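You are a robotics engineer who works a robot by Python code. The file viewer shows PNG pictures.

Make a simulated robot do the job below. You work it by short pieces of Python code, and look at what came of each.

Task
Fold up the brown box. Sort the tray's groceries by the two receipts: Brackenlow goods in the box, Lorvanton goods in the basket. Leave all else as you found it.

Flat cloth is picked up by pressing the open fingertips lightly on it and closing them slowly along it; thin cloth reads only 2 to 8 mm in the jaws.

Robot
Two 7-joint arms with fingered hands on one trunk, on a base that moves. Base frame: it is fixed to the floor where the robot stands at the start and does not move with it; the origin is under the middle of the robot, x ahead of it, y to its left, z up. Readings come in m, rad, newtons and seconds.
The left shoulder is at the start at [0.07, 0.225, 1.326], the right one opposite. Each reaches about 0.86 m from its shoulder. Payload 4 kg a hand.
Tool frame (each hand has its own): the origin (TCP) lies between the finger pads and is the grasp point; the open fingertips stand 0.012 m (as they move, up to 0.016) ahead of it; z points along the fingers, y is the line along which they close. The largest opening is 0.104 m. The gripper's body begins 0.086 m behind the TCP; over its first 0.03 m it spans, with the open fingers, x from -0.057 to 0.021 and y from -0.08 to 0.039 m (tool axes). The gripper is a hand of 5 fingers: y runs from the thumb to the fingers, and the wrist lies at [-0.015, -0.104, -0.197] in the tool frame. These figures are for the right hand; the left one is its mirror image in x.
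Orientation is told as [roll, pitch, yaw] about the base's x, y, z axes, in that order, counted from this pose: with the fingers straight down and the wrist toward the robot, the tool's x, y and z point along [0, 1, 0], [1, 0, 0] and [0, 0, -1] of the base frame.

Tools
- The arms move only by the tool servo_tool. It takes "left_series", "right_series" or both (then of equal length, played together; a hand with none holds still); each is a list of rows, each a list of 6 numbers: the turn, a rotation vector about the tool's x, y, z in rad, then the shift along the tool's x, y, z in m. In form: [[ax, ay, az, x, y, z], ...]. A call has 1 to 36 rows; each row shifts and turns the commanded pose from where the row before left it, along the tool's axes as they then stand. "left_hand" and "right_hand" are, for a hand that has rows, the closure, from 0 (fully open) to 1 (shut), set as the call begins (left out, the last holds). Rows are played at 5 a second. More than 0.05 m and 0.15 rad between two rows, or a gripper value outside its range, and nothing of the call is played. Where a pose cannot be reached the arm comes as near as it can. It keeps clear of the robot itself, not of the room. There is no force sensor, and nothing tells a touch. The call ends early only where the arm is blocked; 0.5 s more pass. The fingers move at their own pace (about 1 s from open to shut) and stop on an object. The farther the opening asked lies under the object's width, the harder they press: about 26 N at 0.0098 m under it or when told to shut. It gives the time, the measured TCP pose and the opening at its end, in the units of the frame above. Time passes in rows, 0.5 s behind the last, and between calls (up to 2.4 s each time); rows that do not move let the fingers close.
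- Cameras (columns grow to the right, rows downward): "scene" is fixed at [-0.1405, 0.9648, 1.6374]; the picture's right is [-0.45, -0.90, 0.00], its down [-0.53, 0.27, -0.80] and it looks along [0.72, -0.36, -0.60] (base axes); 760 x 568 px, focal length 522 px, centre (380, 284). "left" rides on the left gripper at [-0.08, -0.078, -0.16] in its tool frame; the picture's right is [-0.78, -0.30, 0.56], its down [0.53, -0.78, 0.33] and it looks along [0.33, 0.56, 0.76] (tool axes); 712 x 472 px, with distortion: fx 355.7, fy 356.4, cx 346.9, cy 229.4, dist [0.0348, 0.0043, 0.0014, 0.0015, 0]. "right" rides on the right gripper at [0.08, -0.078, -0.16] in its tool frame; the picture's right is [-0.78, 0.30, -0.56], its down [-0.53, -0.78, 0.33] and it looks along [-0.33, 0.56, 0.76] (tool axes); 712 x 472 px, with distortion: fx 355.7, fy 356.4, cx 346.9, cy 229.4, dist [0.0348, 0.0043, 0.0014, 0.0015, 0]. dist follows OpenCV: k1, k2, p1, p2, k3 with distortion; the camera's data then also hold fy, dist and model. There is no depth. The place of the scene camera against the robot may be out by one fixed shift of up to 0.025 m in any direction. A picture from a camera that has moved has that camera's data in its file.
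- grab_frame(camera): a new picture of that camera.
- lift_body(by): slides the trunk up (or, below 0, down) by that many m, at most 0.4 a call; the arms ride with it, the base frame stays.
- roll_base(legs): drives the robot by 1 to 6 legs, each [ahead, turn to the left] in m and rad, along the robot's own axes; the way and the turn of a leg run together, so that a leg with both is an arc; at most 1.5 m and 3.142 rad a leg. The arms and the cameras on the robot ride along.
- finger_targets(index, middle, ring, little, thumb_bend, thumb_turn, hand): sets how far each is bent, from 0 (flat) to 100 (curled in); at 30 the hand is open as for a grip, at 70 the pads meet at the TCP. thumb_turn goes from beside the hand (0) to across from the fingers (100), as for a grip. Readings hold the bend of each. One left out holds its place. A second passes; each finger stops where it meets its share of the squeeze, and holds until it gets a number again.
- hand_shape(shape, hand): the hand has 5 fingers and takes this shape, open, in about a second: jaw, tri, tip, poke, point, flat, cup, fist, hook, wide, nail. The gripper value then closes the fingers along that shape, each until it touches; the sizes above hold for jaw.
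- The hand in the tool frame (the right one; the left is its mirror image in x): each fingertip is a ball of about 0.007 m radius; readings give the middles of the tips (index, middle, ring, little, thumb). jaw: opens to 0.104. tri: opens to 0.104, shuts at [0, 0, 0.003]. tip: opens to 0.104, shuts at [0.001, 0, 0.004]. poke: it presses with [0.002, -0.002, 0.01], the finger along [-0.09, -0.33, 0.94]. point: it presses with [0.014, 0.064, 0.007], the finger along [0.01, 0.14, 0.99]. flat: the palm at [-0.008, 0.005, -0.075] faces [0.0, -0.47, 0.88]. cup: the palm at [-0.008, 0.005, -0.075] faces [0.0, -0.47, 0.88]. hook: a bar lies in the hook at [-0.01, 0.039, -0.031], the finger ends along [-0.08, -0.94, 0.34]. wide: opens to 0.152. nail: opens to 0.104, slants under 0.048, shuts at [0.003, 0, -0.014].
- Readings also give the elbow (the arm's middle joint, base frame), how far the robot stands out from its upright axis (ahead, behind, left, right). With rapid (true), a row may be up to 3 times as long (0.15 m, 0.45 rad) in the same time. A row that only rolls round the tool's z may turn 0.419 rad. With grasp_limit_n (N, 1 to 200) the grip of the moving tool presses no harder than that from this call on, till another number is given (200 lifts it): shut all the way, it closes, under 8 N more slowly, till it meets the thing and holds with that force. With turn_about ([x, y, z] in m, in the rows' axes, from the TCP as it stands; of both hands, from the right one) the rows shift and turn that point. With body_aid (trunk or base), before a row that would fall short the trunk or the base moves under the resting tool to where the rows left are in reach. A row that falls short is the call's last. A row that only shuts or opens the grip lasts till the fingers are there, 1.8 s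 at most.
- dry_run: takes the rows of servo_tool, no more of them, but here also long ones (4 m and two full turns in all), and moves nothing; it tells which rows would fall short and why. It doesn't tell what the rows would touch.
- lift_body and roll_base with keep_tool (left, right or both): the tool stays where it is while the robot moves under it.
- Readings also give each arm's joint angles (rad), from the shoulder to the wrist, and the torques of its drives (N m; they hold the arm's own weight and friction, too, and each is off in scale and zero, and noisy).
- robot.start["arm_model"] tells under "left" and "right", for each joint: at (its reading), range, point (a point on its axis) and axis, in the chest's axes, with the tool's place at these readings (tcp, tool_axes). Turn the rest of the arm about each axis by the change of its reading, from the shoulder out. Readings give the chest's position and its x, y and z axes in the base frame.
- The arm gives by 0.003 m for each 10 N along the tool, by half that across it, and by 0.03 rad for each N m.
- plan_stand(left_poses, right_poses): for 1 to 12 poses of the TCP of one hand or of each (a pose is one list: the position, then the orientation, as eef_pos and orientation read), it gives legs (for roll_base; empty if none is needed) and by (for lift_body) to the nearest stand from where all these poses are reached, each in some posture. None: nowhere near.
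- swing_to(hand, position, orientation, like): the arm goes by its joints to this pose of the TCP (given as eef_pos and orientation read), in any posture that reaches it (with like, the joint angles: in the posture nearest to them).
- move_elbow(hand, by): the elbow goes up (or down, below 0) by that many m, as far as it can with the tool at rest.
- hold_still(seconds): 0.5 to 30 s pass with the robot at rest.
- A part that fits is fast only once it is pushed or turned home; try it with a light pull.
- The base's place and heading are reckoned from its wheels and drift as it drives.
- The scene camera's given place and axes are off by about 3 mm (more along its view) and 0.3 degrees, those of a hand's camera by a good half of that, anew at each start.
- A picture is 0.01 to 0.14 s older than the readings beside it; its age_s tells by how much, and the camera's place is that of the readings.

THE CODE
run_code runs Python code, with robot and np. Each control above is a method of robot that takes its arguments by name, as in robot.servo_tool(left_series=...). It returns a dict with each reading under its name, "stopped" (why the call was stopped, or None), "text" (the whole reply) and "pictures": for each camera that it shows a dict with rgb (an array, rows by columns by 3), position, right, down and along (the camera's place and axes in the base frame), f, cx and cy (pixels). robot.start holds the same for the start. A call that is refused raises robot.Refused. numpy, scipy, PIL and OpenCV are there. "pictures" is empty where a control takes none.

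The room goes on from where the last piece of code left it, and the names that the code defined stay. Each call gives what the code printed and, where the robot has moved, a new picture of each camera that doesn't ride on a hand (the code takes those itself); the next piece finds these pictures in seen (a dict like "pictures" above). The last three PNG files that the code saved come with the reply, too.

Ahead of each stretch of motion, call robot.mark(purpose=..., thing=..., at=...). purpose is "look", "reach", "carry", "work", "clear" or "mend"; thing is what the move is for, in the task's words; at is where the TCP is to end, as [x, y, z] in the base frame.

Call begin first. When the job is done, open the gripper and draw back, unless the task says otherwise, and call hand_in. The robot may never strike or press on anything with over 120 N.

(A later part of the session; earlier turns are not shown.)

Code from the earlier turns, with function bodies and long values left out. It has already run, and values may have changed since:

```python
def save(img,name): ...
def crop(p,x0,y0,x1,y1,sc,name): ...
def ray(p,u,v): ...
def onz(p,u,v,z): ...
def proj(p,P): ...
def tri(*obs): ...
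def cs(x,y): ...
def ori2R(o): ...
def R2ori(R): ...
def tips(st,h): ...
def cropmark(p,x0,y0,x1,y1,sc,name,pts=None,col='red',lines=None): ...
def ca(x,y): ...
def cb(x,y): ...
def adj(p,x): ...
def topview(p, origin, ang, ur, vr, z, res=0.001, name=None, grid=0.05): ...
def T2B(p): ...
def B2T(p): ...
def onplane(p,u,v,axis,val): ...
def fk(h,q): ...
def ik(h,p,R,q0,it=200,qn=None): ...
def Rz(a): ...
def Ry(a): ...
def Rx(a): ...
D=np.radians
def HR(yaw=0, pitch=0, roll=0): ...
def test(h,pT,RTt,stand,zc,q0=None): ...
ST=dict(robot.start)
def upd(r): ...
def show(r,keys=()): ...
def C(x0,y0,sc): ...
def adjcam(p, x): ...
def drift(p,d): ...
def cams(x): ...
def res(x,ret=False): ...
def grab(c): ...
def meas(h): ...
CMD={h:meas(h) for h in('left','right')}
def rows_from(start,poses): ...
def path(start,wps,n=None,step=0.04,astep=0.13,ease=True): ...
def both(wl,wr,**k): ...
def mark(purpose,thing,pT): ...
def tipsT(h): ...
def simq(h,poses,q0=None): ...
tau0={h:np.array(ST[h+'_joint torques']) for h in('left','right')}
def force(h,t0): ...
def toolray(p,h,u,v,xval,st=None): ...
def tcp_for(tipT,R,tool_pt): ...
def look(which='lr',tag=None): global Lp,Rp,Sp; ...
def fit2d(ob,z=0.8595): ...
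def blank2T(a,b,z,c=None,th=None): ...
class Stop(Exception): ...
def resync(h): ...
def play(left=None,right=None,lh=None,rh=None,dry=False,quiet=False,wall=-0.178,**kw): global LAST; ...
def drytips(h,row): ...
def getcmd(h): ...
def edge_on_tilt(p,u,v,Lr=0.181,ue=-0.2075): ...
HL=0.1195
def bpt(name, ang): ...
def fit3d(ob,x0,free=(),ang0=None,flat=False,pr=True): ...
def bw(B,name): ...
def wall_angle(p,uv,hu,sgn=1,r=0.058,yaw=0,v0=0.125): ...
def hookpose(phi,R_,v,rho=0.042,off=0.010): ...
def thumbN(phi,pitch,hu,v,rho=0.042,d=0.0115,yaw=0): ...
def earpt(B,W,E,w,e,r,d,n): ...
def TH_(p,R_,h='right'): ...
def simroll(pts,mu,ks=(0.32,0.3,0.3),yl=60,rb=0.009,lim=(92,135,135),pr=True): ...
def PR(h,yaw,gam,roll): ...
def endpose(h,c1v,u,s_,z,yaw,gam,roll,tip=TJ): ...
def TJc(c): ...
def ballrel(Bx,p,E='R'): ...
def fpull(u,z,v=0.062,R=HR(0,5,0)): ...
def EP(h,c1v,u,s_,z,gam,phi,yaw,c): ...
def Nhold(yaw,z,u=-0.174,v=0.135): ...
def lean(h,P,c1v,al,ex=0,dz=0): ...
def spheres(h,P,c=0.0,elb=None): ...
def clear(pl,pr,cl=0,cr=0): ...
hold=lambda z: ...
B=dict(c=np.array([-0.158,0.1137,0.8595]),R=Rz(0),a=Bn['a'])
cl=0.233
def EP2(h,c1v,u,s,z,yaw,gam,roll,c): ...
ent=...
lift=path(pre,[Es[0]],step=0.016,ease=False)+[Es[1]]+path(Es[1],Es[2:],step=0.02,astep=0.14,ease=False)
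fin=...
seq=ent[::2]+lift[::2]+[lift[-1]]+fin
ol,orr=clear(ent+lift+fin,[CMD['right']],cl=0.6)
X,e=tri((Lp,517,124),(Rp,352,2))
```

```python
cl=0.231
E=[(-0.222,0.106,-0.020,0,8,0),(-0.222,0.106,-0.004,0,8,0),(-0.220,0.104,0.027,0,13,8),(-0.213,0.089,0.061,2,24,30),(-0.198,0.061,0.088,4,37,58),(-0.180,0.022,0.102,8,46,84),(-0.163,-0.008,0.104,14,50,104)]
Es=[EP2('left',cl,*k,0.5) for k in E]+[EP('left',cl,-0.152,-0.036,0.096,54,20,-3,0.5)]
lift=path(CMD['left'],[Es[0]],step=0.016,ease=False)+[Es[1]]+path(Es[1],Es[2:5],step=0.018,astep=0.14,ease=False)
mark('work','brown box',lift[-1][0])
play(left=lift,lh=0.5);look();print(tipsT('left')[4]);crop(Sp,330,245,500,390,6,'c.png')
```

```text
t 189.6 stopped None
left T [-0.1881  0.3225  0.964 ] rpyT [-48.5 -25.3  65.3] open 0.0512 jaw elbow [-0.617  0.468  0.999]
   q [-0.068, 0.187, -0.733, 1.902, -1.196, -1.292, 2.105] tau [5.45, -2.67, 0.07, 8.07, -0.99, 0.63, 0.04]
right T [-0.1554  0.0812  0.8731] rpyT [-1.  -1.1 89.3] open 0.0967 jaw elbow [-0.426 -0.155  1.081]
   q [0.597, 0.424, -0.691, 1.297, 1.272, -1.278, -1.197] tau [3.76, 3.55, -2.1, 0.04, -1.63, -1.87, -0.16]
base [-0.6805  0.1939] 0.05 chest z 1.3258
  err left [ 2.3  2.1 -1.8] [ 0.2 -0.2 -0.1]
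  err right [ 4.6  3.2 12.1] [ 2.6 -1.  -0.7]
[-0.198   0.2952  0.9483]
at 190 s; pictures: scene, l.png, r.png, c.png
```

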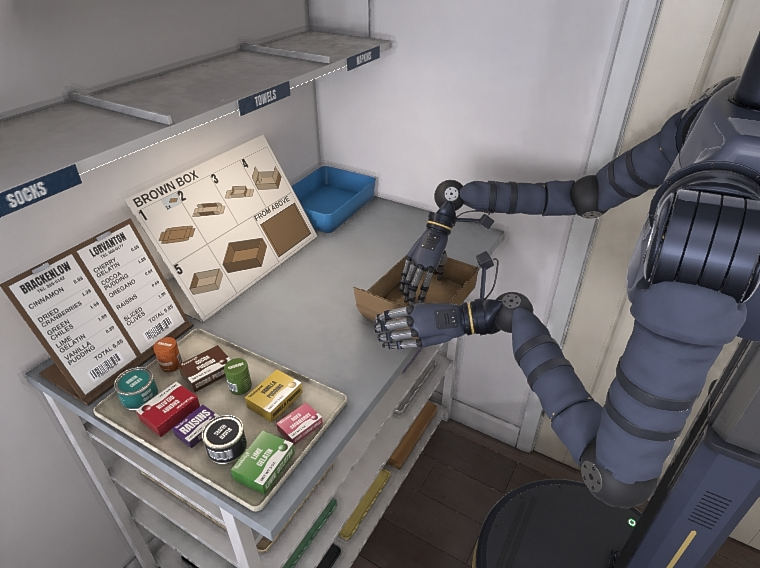

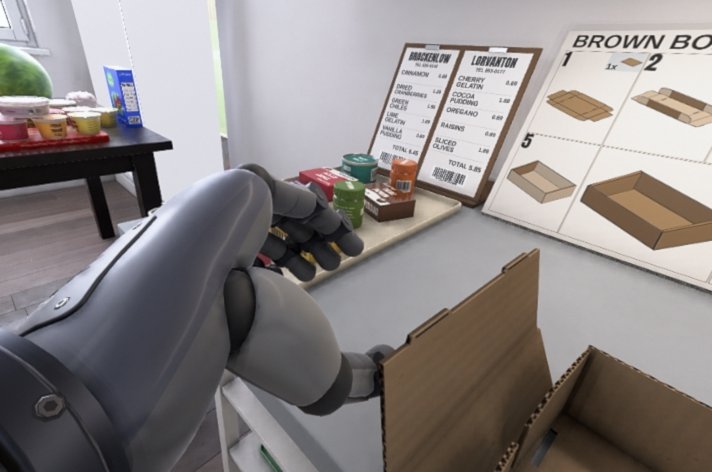

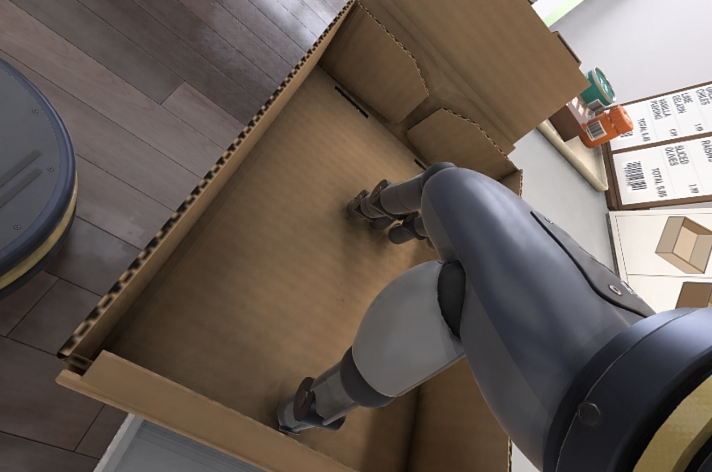

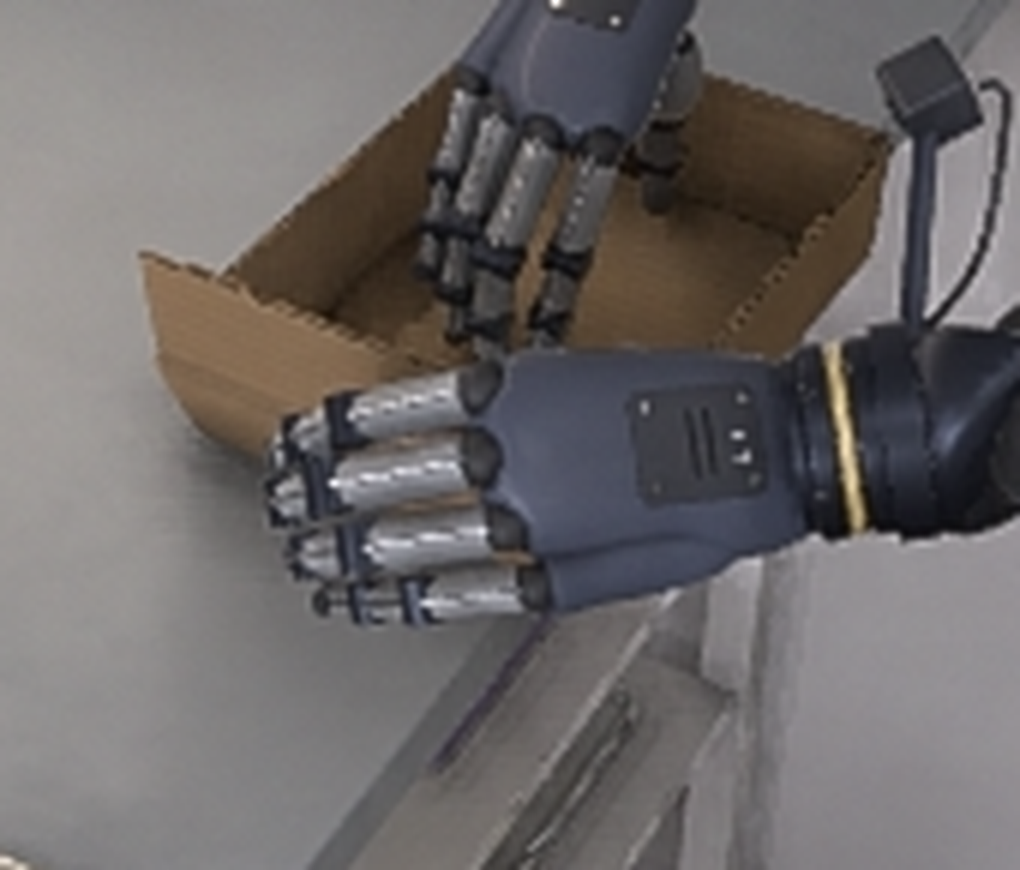

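```python
c_=C(330,245,6)
ob=[('eFL',Lp,(539,249)),('eNL',Lp,(383,361)),('wFL',Lp,(590,347)),('oFL',Lp,(540,331)),('eFL',Rp,(592,84)),('oFL',Rp,(515,147)),('wFL',Rp,(522,170)),('wNL',Rp,(355,1)),('sNL',Rp,(352,101)),('wNR',Rp,(61,354)),('oNR',Rp,(55,379)),('tNL',Rp,(429,95)),('tFL',Rp,(442,108)),('eFL',Sp,c_(140,255)),('oFL',Sp,c_(157,358)),('wNR',Sp,c_(890,137))]
Bn=fit3d(ob,np.r_[B['c'],0,0,0],free=('F','N','L','L2','L3','FL','NL'),ang0=dict(F=86,N=88,R=90,NL=82,FL=82,L=50,L2=15,L3=15),flat=True);print(bw(Bn,'rootNL'),bw(Bn,'rootFL'))
ballrel(Bn,tipsT('left')[4],'L');print(force('right',tau0['right']),tipsT('right'))
```

```text
c [-0.1522  0.1168  0.8583] rpy [-0.5 -0.3 -3.4] {'F': 86.4, 'N': 88.5, 'R': 90.0, 'NL': 81.4, 'FL': 82.0, 'L': 66.1, 'L2': -21.1, 'L3': 35.7} res px [1.2 1.  7.1 4.8 2.7 3.2 1.9 3.6 4.3 8.6 6.5 5.  1.  0.9 1.1 1.1]
[-0.2291  0.2391  0.8569] [-0.0614  0.2292  0.8578]
a -0.0558 s,z [0.055  0.0918] fold [0.03   0.0605] psi 80.7 d 0.0349 off 0.0197
[ -1.4  -2.3 -10. ] [[-0.1598  0.1389  0.871 ]
 [-0.1427  0.1432  0.871 ]
 [-0.1277  0.1408  0.8755]
 [-0.1119  0.1366  0.8938]
 [-0.1562  0.0213  0.8709]]
at 190 s; pictures: none, as the robot has not moved
```

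```python
B=dict(c=np.r_[Bn['c'][:2],0.8595],R=Rz(D(Bn['x'][5])),a=Bn['a'])
def inB(P): # pose given in the box's axes (x=a, y=b), height absolute
    return np.r_[B['c'][:2],0]+B['R']@P[0],B['R']@P[1]
wps=[inB(EP2('left',HL,-0.054,0.024,0.102,10,47,86,0.5)),inB(EP2('left',HL,-0.05,-0.006,0.105,16,50,106,0.5)),inB(EP('left',HL,-0.032,-0.026,0.101,54,20,-3,0.5)),inB(EP('left',HL,-0.008,-0.037,0.095,55,20,-3,0.5))]
pl=path(CMD['left'],wps,step=0.02,astep=0.13);print(len(pl));ol,orr=clear(pl,[CMD['right']],cl=0.5)
mark('work','brown box',pl[-1][0])
play(left=pl);look();print(tipsT('left')[4]);crop(Sp,330,245,500,390,6,'c.png')
```

```text
10
clear mm [143, 138, 132, 125, 116, 105, 93, 80, 70, 67] worst (9, 11) r elbow -0.152 ik 0.0002
t 192.2 stopped None
left T [-0.1576  0.2352  0.9473] rpyT [-35.2  20.2  89.6] open 0.0523 jaw elbow [-0.497  0.389  1.018]
   q [0.311, -0.056, -0.705, 1.726, -0.449, -1.822, 2.424] tau [10.35, -8.08, -0.02, 6.35, -0.22, 0.81, -0.05]
right T [-0.1545  0.0827  0.8736] rpyT [-1.1 -1.1 89.4] open 0.0956 jaw elbow [-0.426 -0.157  1.081]
   q [0.599, 0.421, -0.693, 1.299, 1.272, -1.278, -1.192] tau [3.92, 6.6, -2.12, -0.68, -2.36, -2.41, -0.12]
base [-0.6806  0.1939] 0.05 chest z 1.3245
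  err left [ 1.2  1.8 -0.6] [-0.2 -0.2  0.1]
  err right [ 5.5  4.7 12.6] [ 2.6 -1.1 -0.6]
[-0.1551  0.2022  0.9575]
at 192 s; pictures: scene, l.png, r.png, c.png
```

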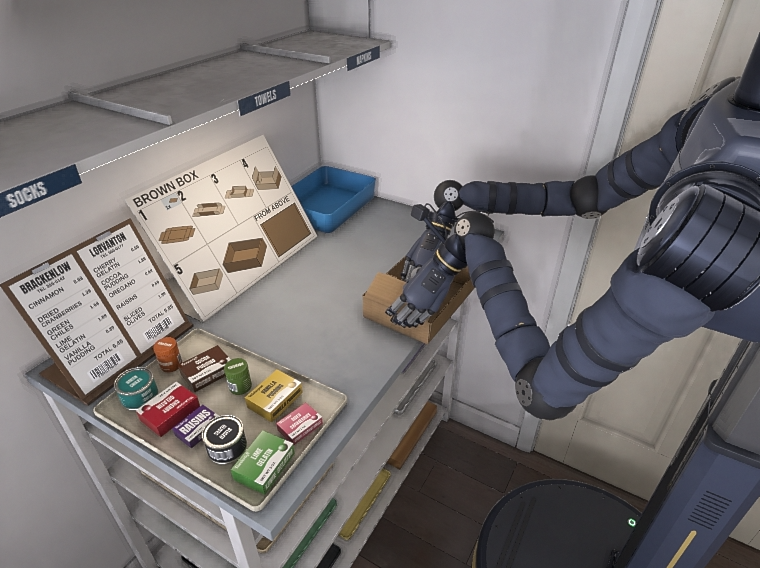

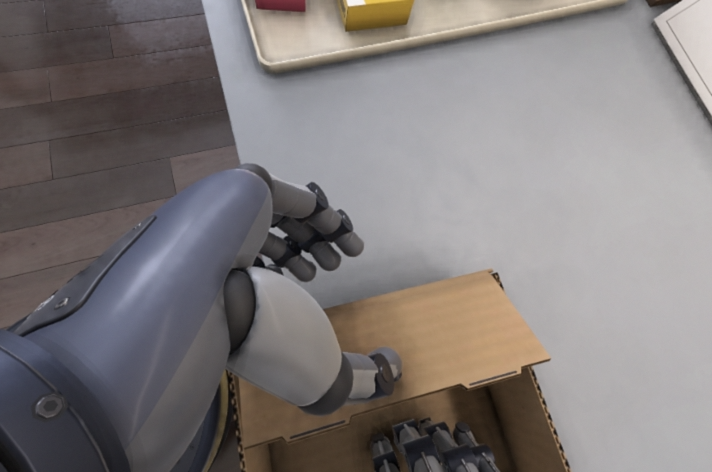

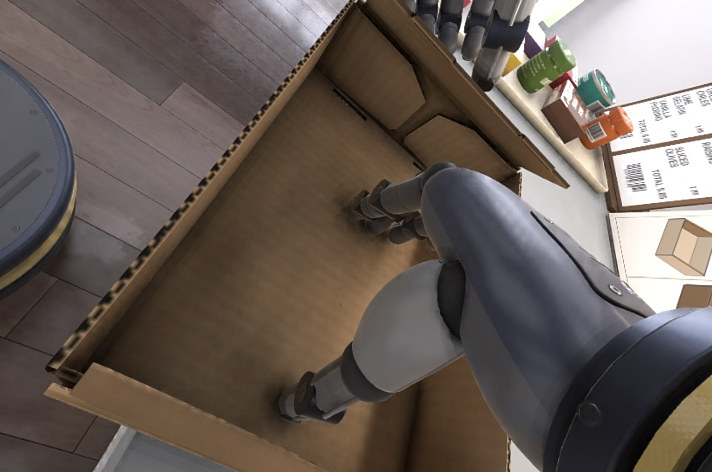

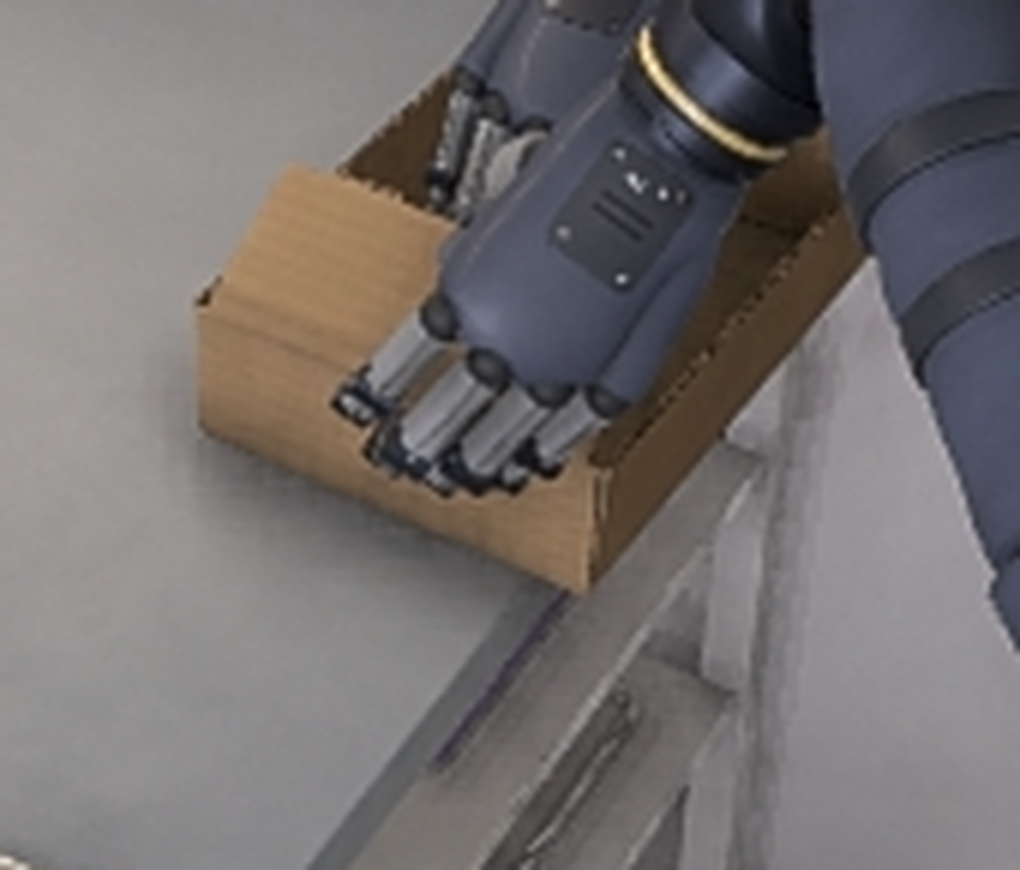

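```python
ob=[('eFL',Lp,(550,360)),('eNL',Lp,(245,447)),('wFL',Lp,(497,273)),('oFL',Lp,(492,269)),('eFL',Rp,(568,186)),('wFL',Rp,(520,171)),('wNL',Rp,(357,1)),('sNL',Rp,(351,104)),('wNR',Rp,(49,366)),('oNR',Rp,(45,393)),('tNL',Rp,(428,100)),('tFL',Rp,(439,114)),('eFL',Sp,c_(293,165)),('oFL',Sp,c_(195,303)),('rootFL',Sp,c_(203,430)),('rootNL',Sp,c_(590,593)),('wNL',Sp,c_(610,467))]
Bn=fit3d(ob,np.r_[B['c'],0,0,-3],free=('F','N','L','L2','L3','FL','NL'),ang0=dict(F=86,N=88,R=90,NL=90,FL=90,L=90,L2=28,L3=28),flat=True);print(bw(Bn,'rootNL'),bw(Bn,'rootFL'),bw(Bn,'oFL'),bw(Bn,'eFL'))
ballrel(Bn,tipsT('left')[4],'L');print(tipsT('right'))
for n,l,r_ in[('e',(550,360),(568,186)),('w',(497,273),(520,171))]:
    X,e=tri((Lp,*l),(Rp,*r_));print(n,B2T(X).round(4),np.round(e,4))
```

```text
c [-0.1527  0.1183  0.8598] rpy [ 0.1 -0.2 -3.4] {'F': 87.5, 'N': 88.1, 'R': 90.0, 'NL': 85.0, 'FL': 86.7, 'L': 94.4, 'L2': 46.3, 'L3': 4.0} res px [1.7 2.3 9.4 0.3 7.7 3.8 2.6 2.2 8.9 6.6 2.9 0.4 1.8 1.  1.6 1.3 2.7]
[-0.2296  0.2406  0.8597] [-0.0619  0.2306  0.8602] [-0.0633  0.228   0.92  ] [-0.0739  0.1774  0.9568]
a -0.007 s,z [-0.0357  0.0977] fold [-0.0108  0.0649] psi 144.7 d 0.0393 off 0.0123
[[-0.159   0.1404  0.8714]
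 [-0.1427  0.1414  0.8709]
 [-0.127   0.1424  0.876 ]
 [-0.1111  0.1383  0.8943]
 [-0.156   0.0263  0.8709]]
e [-0.0765  0.1785  0.9583] [0.0022 0.0022]
w [-0.0646  0.2257  0.9213] [0.0028 0.0028]
at 192 s; pictures: none, as the robot has not moved
```

```python
crop(Lp,300,240,580,440,4,'a.png')
for uv in[(492,269),(330,309),(497,274)]: print(uv,B2T(onz(Lp,*uv,0.9195)))
for k in('wFL','wNR','oNR','rootNL'): print(k,proj(Lp,T2B(bw(Bn,k)))[0].round(),proj(Rp,T2B(bw(Bn,k)))[0].round())
for z in(0.955,0.958,0.961): a,b=B2T(onz(Lp,550,360,z)),B2T(onz(Lp,245,447,z));print(z,a,b,np.linalg.norm(a-b))
print(tipsT('left'))
```

```text
(492, 269) [-0.0628  0.2279  0.9195]
(330, 309) [-0.1701  0.233   0.9195]
(497, 274) [-0.0609  0.2241  0.9195]
wFL [493. 265.] [523. 174.]
wNR [ 303. 1007.] [ 45. 374.]
oNR [ 309. 1027.] [ 46. 386.]
rootNL [246. 328.] [312.  65.]
0.955 [-0.0723  0.1764  0.955 ] [-0.2247  0.1853  0.955 ] 0.15266730957077268
0.958 [-0.0741  0.1772  0.958 ] [-0.224   0.1859  0.958 ] 0.15017687779017652
0.961 [-0.0759  0.1779  0.961 ] [-0.2233  0.1865  0.961 ] 0.14768644600958017
[[-0.1507  0.2659  0.9365]
 [-0.1638  0.2631  0.9269]
 [-0.1802  0.2616  0.9203]
 [-0.1999  0.2638  0.9213]
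 [-0.1551  0.2022  0.9575]]
at 192 s; pictures: a.png
```

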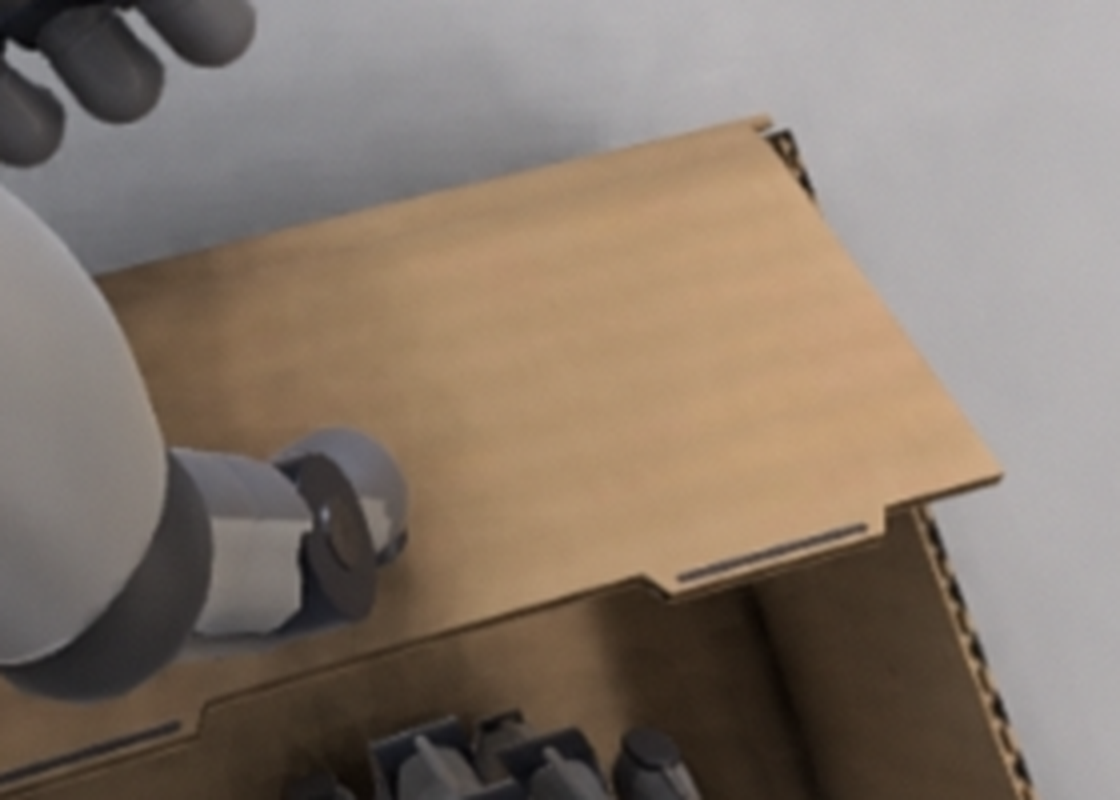

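```python
B=dict(c=np.r_[Bn['c'][:2],0.8595],R=Rz(D(Bn['x'][5])),a=Bn['a'])
m=CMD['left'];ball=m[0]+m[1]@TJc(0.5);bb=B['R'].T@(ball-B['c']);print(bb)
ce=bb[1]+0.0335;print(ce)
wps=[inB(EP('left',ce,-0.006,s,z,g,phi,yaw,0.5)) for s,z,g,phi,yaw in[(-0.042,0.085,57,20,-2),(-0.0475,0.072,60,19,-1),(-0.0485,0.056,63,15,0)]]
mark('work','brown box',wps[-1][0])
play(left=path(CMD['left'],wps,n=4));look();print(tipsT('left'),ST['left_bend'])
```

```text
[-0.0074  0.0811  0.095 ]
0.11458632126328719
t 193.6 stopped None
left T [-0.1542  0.2182  0.912 ] rpyT [-27.1  15.2  86.4] open 0.0543 jaw elbow [-0.46   0.396  1.032]
   q [0.429, -0.028, -0.819, 1.546, -0.286, -1.845, 2.428] tau [11.44, -4.5, 2.36, 6.34, -0.42, -0.19, -0.01]
right T [-0.1552  0.0832  0.8727] rpyT [-1.  -0.9 89.4] open 0.0955 jaw elbow [-0.426 -0.155  1.082]
   q [0.599, 0.421, -0.695, 1.297, 1.271, -1.278, -1.192] tau [3.44, 6.98, -1.56, -0.98, -2.09, -2.23, -0.23]
base [-0.6805  0.1939] 0.05 chest z 1.3246
  err left [ 1.5 -0.9 -0.3] [-0.2 -0.1 -0.1]
  err right [ 4.8  5.2 11.7] [ 2.4 -1.  -0.6]
[[-0.1456  0.249   0.903 ]
 [-0.1601  0.2483  0.8951]
 [-0.1772  0.249   0.8906]
 [-0.1963  0.2529  0.8945]
 [-0.155   0.1822  0.9194]] [50.0, 50.0, 50.0, 50.0, 48.0, 100.0]
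at 194 s; pictures: scene, l.png, r.png
```

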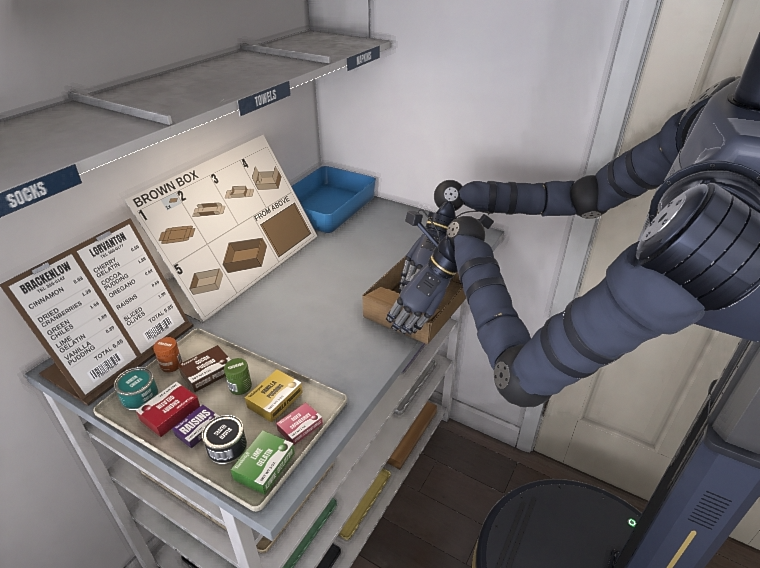

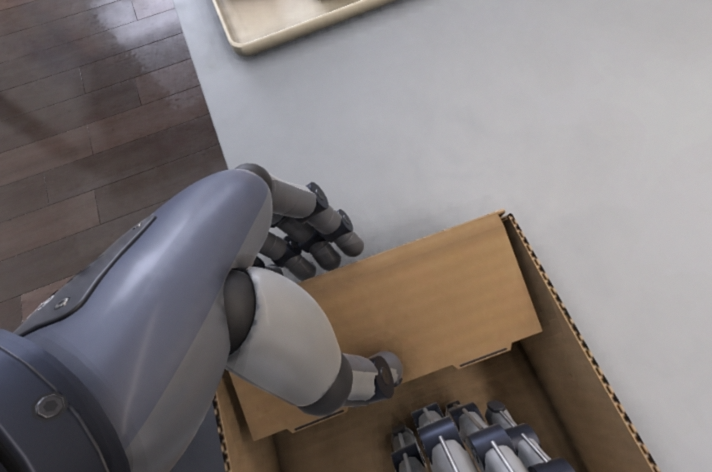

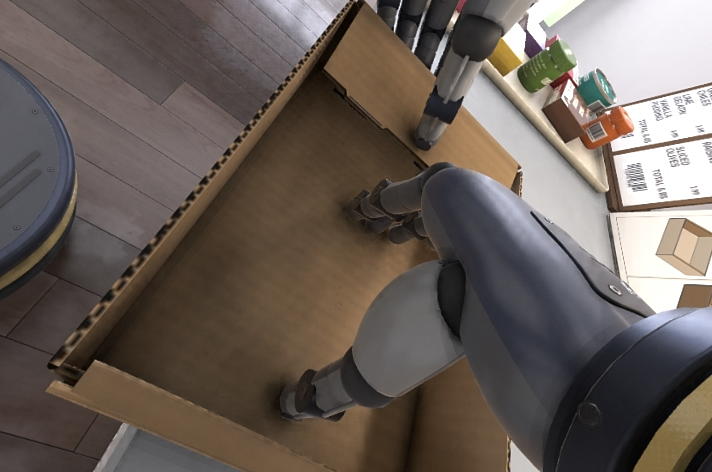

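```python
w=inB(EP('left',ce,-0.006,-0.0425,0.035,72,7,2,0.65))
mark('work','brown box',w[0])
play(left=path(CMD['left'],[w],n=3),lh=0.65);look();print(tipsT('left'),ST['left_bend'])
```

```text
t 194.7 stopped None
left T [-0.1518  0.2175  0.897 ] rpyT [-18.1   7.2  84.6] open 0.0401 jaw elbow [-0.417  0.394  1.06 ]
   q [0.59, -0.031, -0.962, 1.367, -0.119, -1.939, 2.407] tau [11.33, -5.13, 1.91, 5.39, 0.08, -0.32, -0.11]
right T [-0.1556  0.0834  0.8728] rpyT [-1.1 -1.  89.5] open 0.095 jaw elbow [-0.422 -0.154  1.078]
   q [0.599, 0.421, -0.693, 1.297, 1.272, -1.279, -1.194] tau [4.14, 6.53, -1.63, -1.32, -2.29, -2.18, -0.15]
base [-0.6806  0.1939] 0.05 chest z 1.3243
  err left [ 2.1  0.2 -0.2] [-0.2 -0.1  0. ]
  err right [ 4.4  5.4 11.8] [ 2.5 -1.1 -0.5]
[[-0.1429  0.2413  0.8925]
 [-0.1587  0.2429  0.8874]
 [-0.176   0.2438  0.8847]
 [-0.1939  0.2446  0.8921]
 [-0.1519  0.1904  0.8978]] [56.0, 56.0, 56.0, 59.0, 54.0, 100.0]
at 195 s; pictures: scene, l.png, r.png
```

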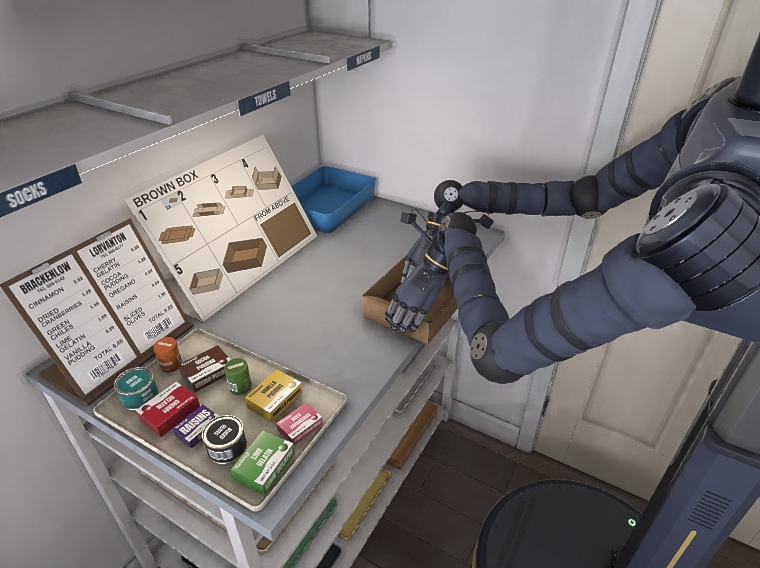

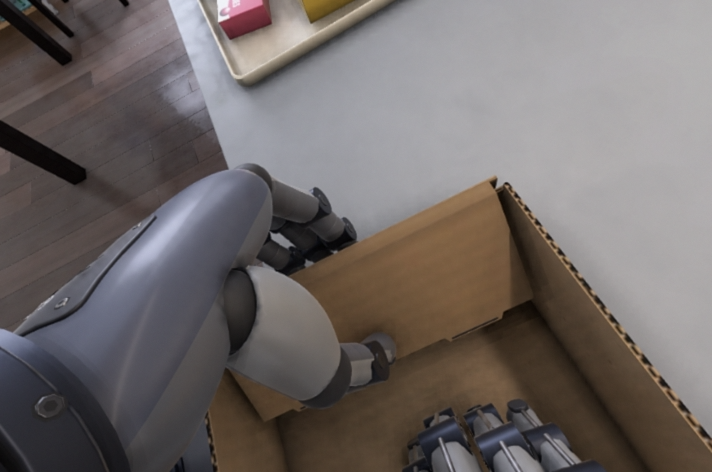

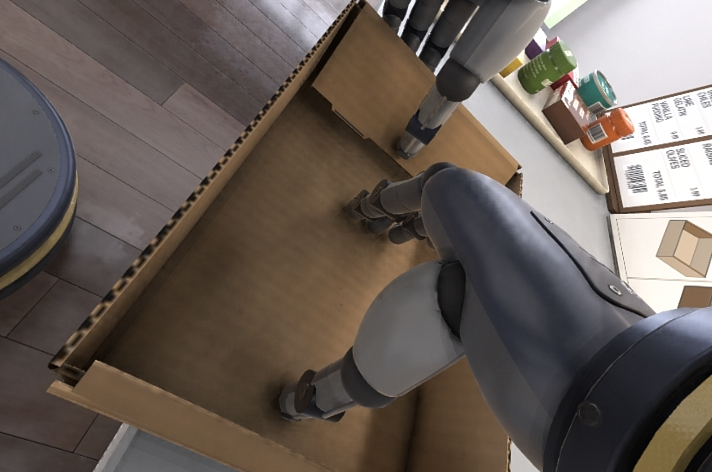

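```python
Rl=lambda phi:inB(EP('left',ce,0,0,0.03,76,phi,2,1))[1]
w1=(np.array([-0.153,0.223,0.8595+0.0235]),Rl(6));w2=(np.array([-0.153,0.2305,0.8595+0.0215]),Rl(8))
print(simq('left',[w1,w2,(w2[0]+[0,0,-0.015],Rl(-3))]))
mark('work','brown box',w2[0])
play(left=path(CMD['left'],[w1],n=2),lh=0.82,quiet=True);print(tipsT('left')[[0,4]],ST['left_bend'])
assert tipsT('left')[4][1]>0.195
play(left=path(CMD['left'],[w2],n=2)+[w2]*2,lh=1.0)
look();print(tipsT('left'),ST['left_bend']);crop(Rp,300,20,540,200,5,'b.png')
```

```text
[(array([ 0.6056, -0.0462, -0.9541,  1.2917, -0.0882, -1.9345,  2.3677]), np.float64(5.53037969918856e-06), array([-0.4142,  0.389 ,  1.0608]), array([-0.2229,  0.145 ,  1.0807])), (array([ 0.5892, -0.0146, -0.9324,  1.3319, -0.0681, -1.9172,  2.3599]), np.float64(1.4153329248050712e-06), array([-0.4178,  0.3997,  1.0571]), array([-0.2223,  0.1595,  1.0815])), (array([ 0.6282, -0.0958, -1.0358,  1.141 , -0.1618, -1.9429,  2.3895]), np.float64(0.00012661888536292588), array([-0.4107,  0.3719,  1.0662]), array([-0.2259,  0.1228,  1.0481]))]
  err right [ 4.4  5.3 11.7] [ 2.6 -1.  -0.4]
[[-0.1426  0.2432  0.8787]
 [-0.1529  0.1983  0.8838]] [59.0, 57.0, 59.0, 61.0, 56.0, 100.0]
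t 197.0 stopped None
left T [-0.1517  0.2283  0.8809] rpyT [-14.    8.1  84.5] open 0.0222 jaw elbow [-0.406  0.404  1.066]
   q [0.63, 0.009, -0.998, 1.321, 0.014, -1.909, 2.417] tau [13.18, -0.53, 4.33, 4.05, -1.04, -1.6, 0.08]
right T [-0.1552  0.0826  0.8729] rpyT [-1.  -1.  89.4] open 0.094 jaw elbow [-0.426 -0.155  1.082]
   q [0.599, 0.421, -0.695, 1.299, 1.269, -1.278, -1.19] tau [3.32, 7.33, -1.6, -0.99, -2.18, -2.25, -0.21]
base [-0.6805  0.1939] -0.07 chest z 1.3254
  err left [ 1.3 -2.2 -0.1] [-0.1 -0.  -0.1]
  err right [ 4.8  4.6 11.9] [ 2.5 -1.  -0.6]
[[-0.1444  0.2421  0.8778]
 [-0.1599  0.2435  0.8737]
 [-0.1774  0.2504  0.8708]
 [-0.1948  0.2484  0.8792]
 [-0.1527  0.2092  0.8823]] [65.0, 64.0, 60.0, 66.0, 60.0, 100.0]
at 197 s; pictures: scene, l.png, r.png, b.png
```

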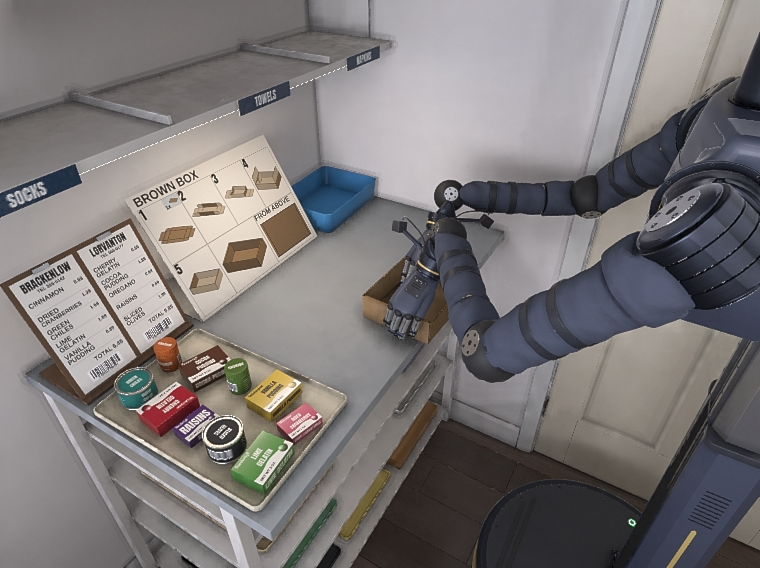

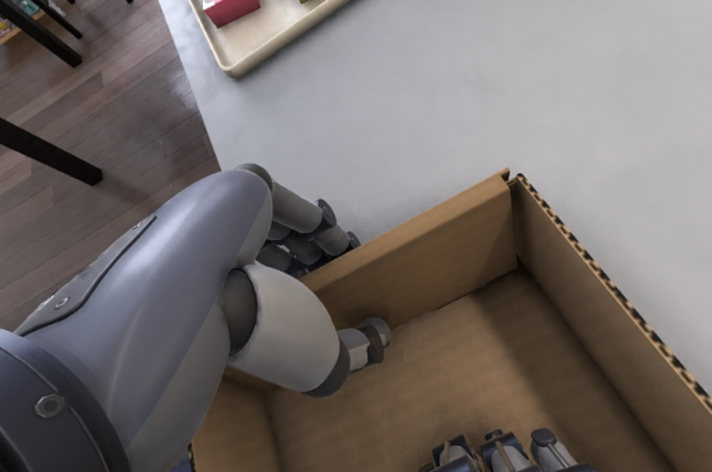

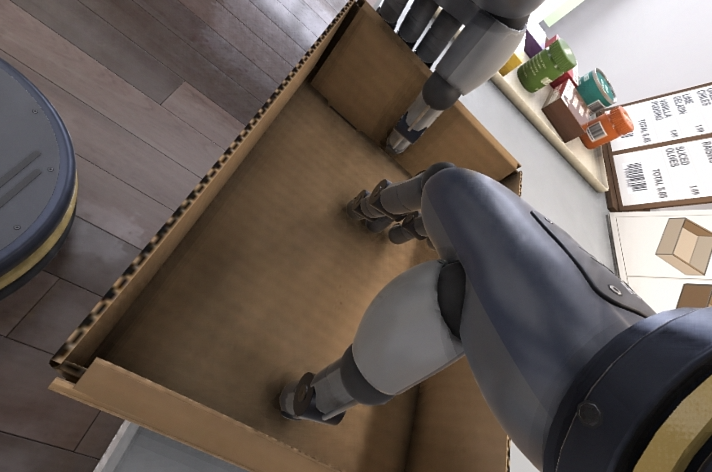

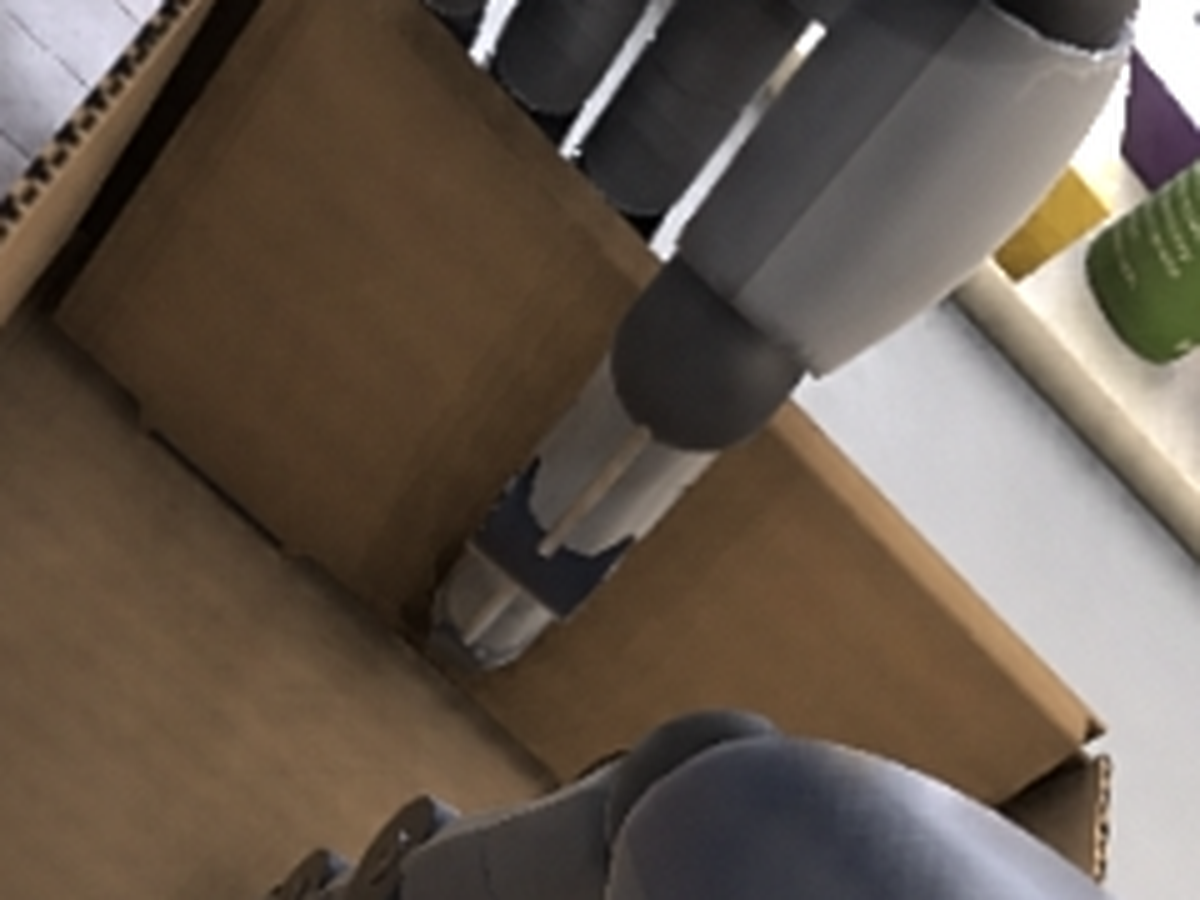

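```python
w3=(np.array([-0.153,0.232,0.8595+0.025]),Rl(10))
mark('work','brown box',w3[0])
play(left=[w3]*3,lh=1.0,grasp_limit_n=100)
look();print(tipsT('left'),ST['left_bend']);crop(Rp,300,20,540,200,5,'b.png')
```

```text
t 198.2 stopped None
left T [-0.1512  0.2287  0.8817] rpyT [-13.8  10.1  84.5] open 0.017 jaw elbow [-0.412  0.412  1.063]
   q [0.621, 0.024, -0.977, 1.349, 0.031, -1.901, 2.41] tau [15.5, 0.7, 6.05, 5.58, -1.8, -2.38, 0.18]
right T [-0.1556  0.0832  0.8727] rpyT [-0.9 -1.  89.5] open 0.0946 jaw elbow [-0.426 -0.155  1.082]
   q [0.599, 0.419, -0.695, 1.299, 1.271, -1.279, -1.19] tau [4.1, 7.54, -1.18, -1.52, -2.61, -2.01, -0.24]
base [-0.6806  0.1939] 0.05 chest z 1.3254
  err left [ 1.8 -3.3 -2.8] [-0.1  0.2 -0.1]
  err right [ 4.4  5.2 11.7] [ 2.5 -0.9 -0.5]
[[-0.1445  0.2407  0.8775]
 [-0.1586  0.242   0.874 ]
 [-0.1768  0.245   0.8731]
 [-0.1942  0.2456  0.8812]
 [-0.1525  0.2086  0.8813]] [65.0, 65.0, 65.0, 67.0, 61.0, 100.0]
at 198 s; pictures: scene, l.png, r.png, b.png
```

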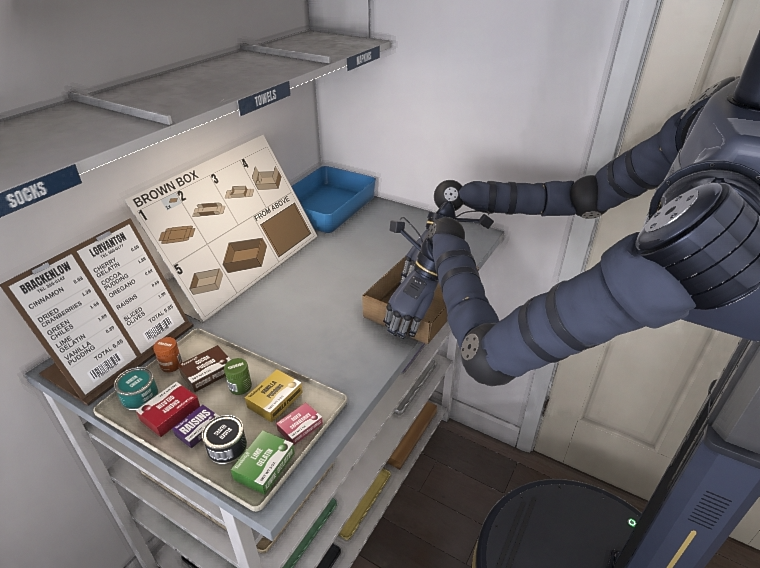

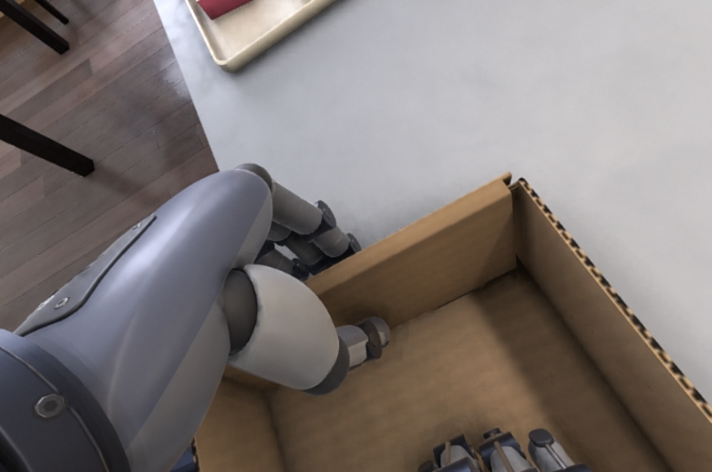

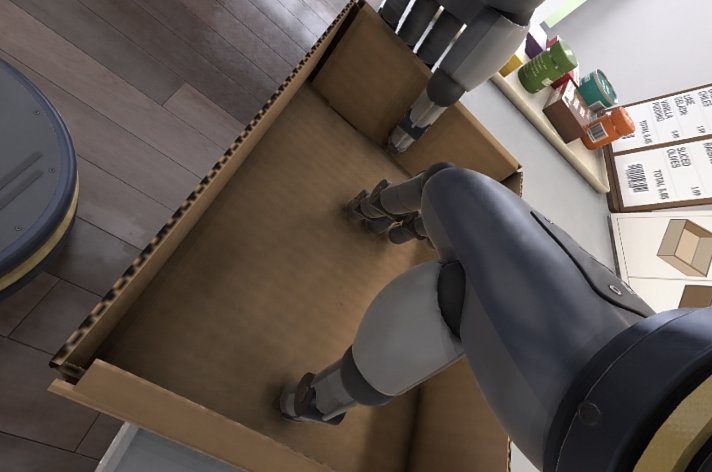

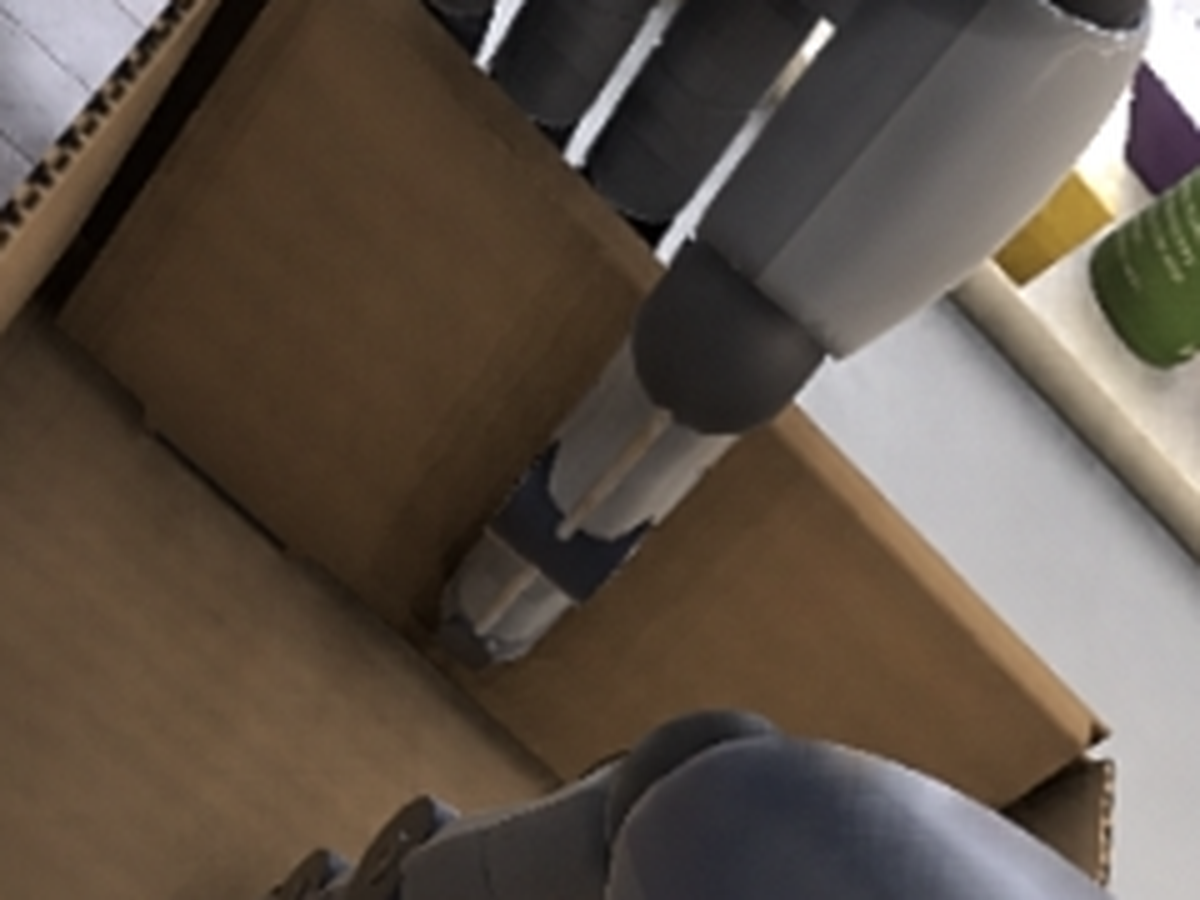

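```python
Rl2=lambda g,phi:inB(EP('left',ce,0,0,0.03,g,phi,2,1))[1]
w4=(np.array([-0.153,0.226,0.8595+0.007]),Rl2(78,-2))
print(simq('left',[w4]));ol,orr=clear([w4],[CMD['right']],cl=0.85)
mark('work','brown box',w4[0])
play(left=path(CMD['left'],[w4],n=4),lh=1.0,grasp_limit_n=12)
look();print(tipsT('left'),ST['left_bend']);crop(Rp,300,20,540,200,5,'b.png')
```

```text
[(array([ 0.6742, -0.0835, -1.0834,  1.1248, -0.0505, -1.9484,  2.4158]), np.float64(0.00017986066025382162), array([-0.3991,  0.3729,  1.0759]), array([-0.2191,  0.1208,  1.0526]))]
clear mm [17] worst (7, 11) r elbow -0.152 ik 0.0002
t 199.5 stopped None
left T [-0.1517  0.2245  0.8798] rpyT [-12.5  -1.5  84.3] open 0.0237 jaw elbow [-0.387  0.376  1.087]
   q [0.728, -0.061, -1.155, 1.145, 0.049, -1.96, 2.463] tau [4.56, 0.96, 1.25, -0.97, 1.56, 1.27, -0.18]
right T [-0.1577  0.0831  0.8725] rpyT [-1.1 -1.  89.5] open 0.0931 jaw elbow [-0.425 -0.153  1.084]
   q [0.597, 0.419, -0.695, 1.292, 1.269, -1.276, -1.197] tau [4.32, 6.89, -1.3, -0.1, -1.92, -2.26, -0.11]
base [-0.6806  0.1939] 0.05 chest z 1.326
  err left [ 1.3 -1.5 13.3] [-0.5 -0.5 -0.3]
  err right [ 2.3  5.1 11.5] [ 2.5 -1.2 -0.5]
[[-0.1435  0.2413  0.8773]
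 [-0.1597  0.2417  0.8735]
 [-0.1775  0.2431  0.8739]
 [-0.1944  0.2434  0.8821]
 [-0.1506  0.2083  0.879 ]] [63.0, 63.0, 64.0, 66.0, 59.0, 100.0]
at 200 s; pictures: scene, l.png, r.png, b.png
```

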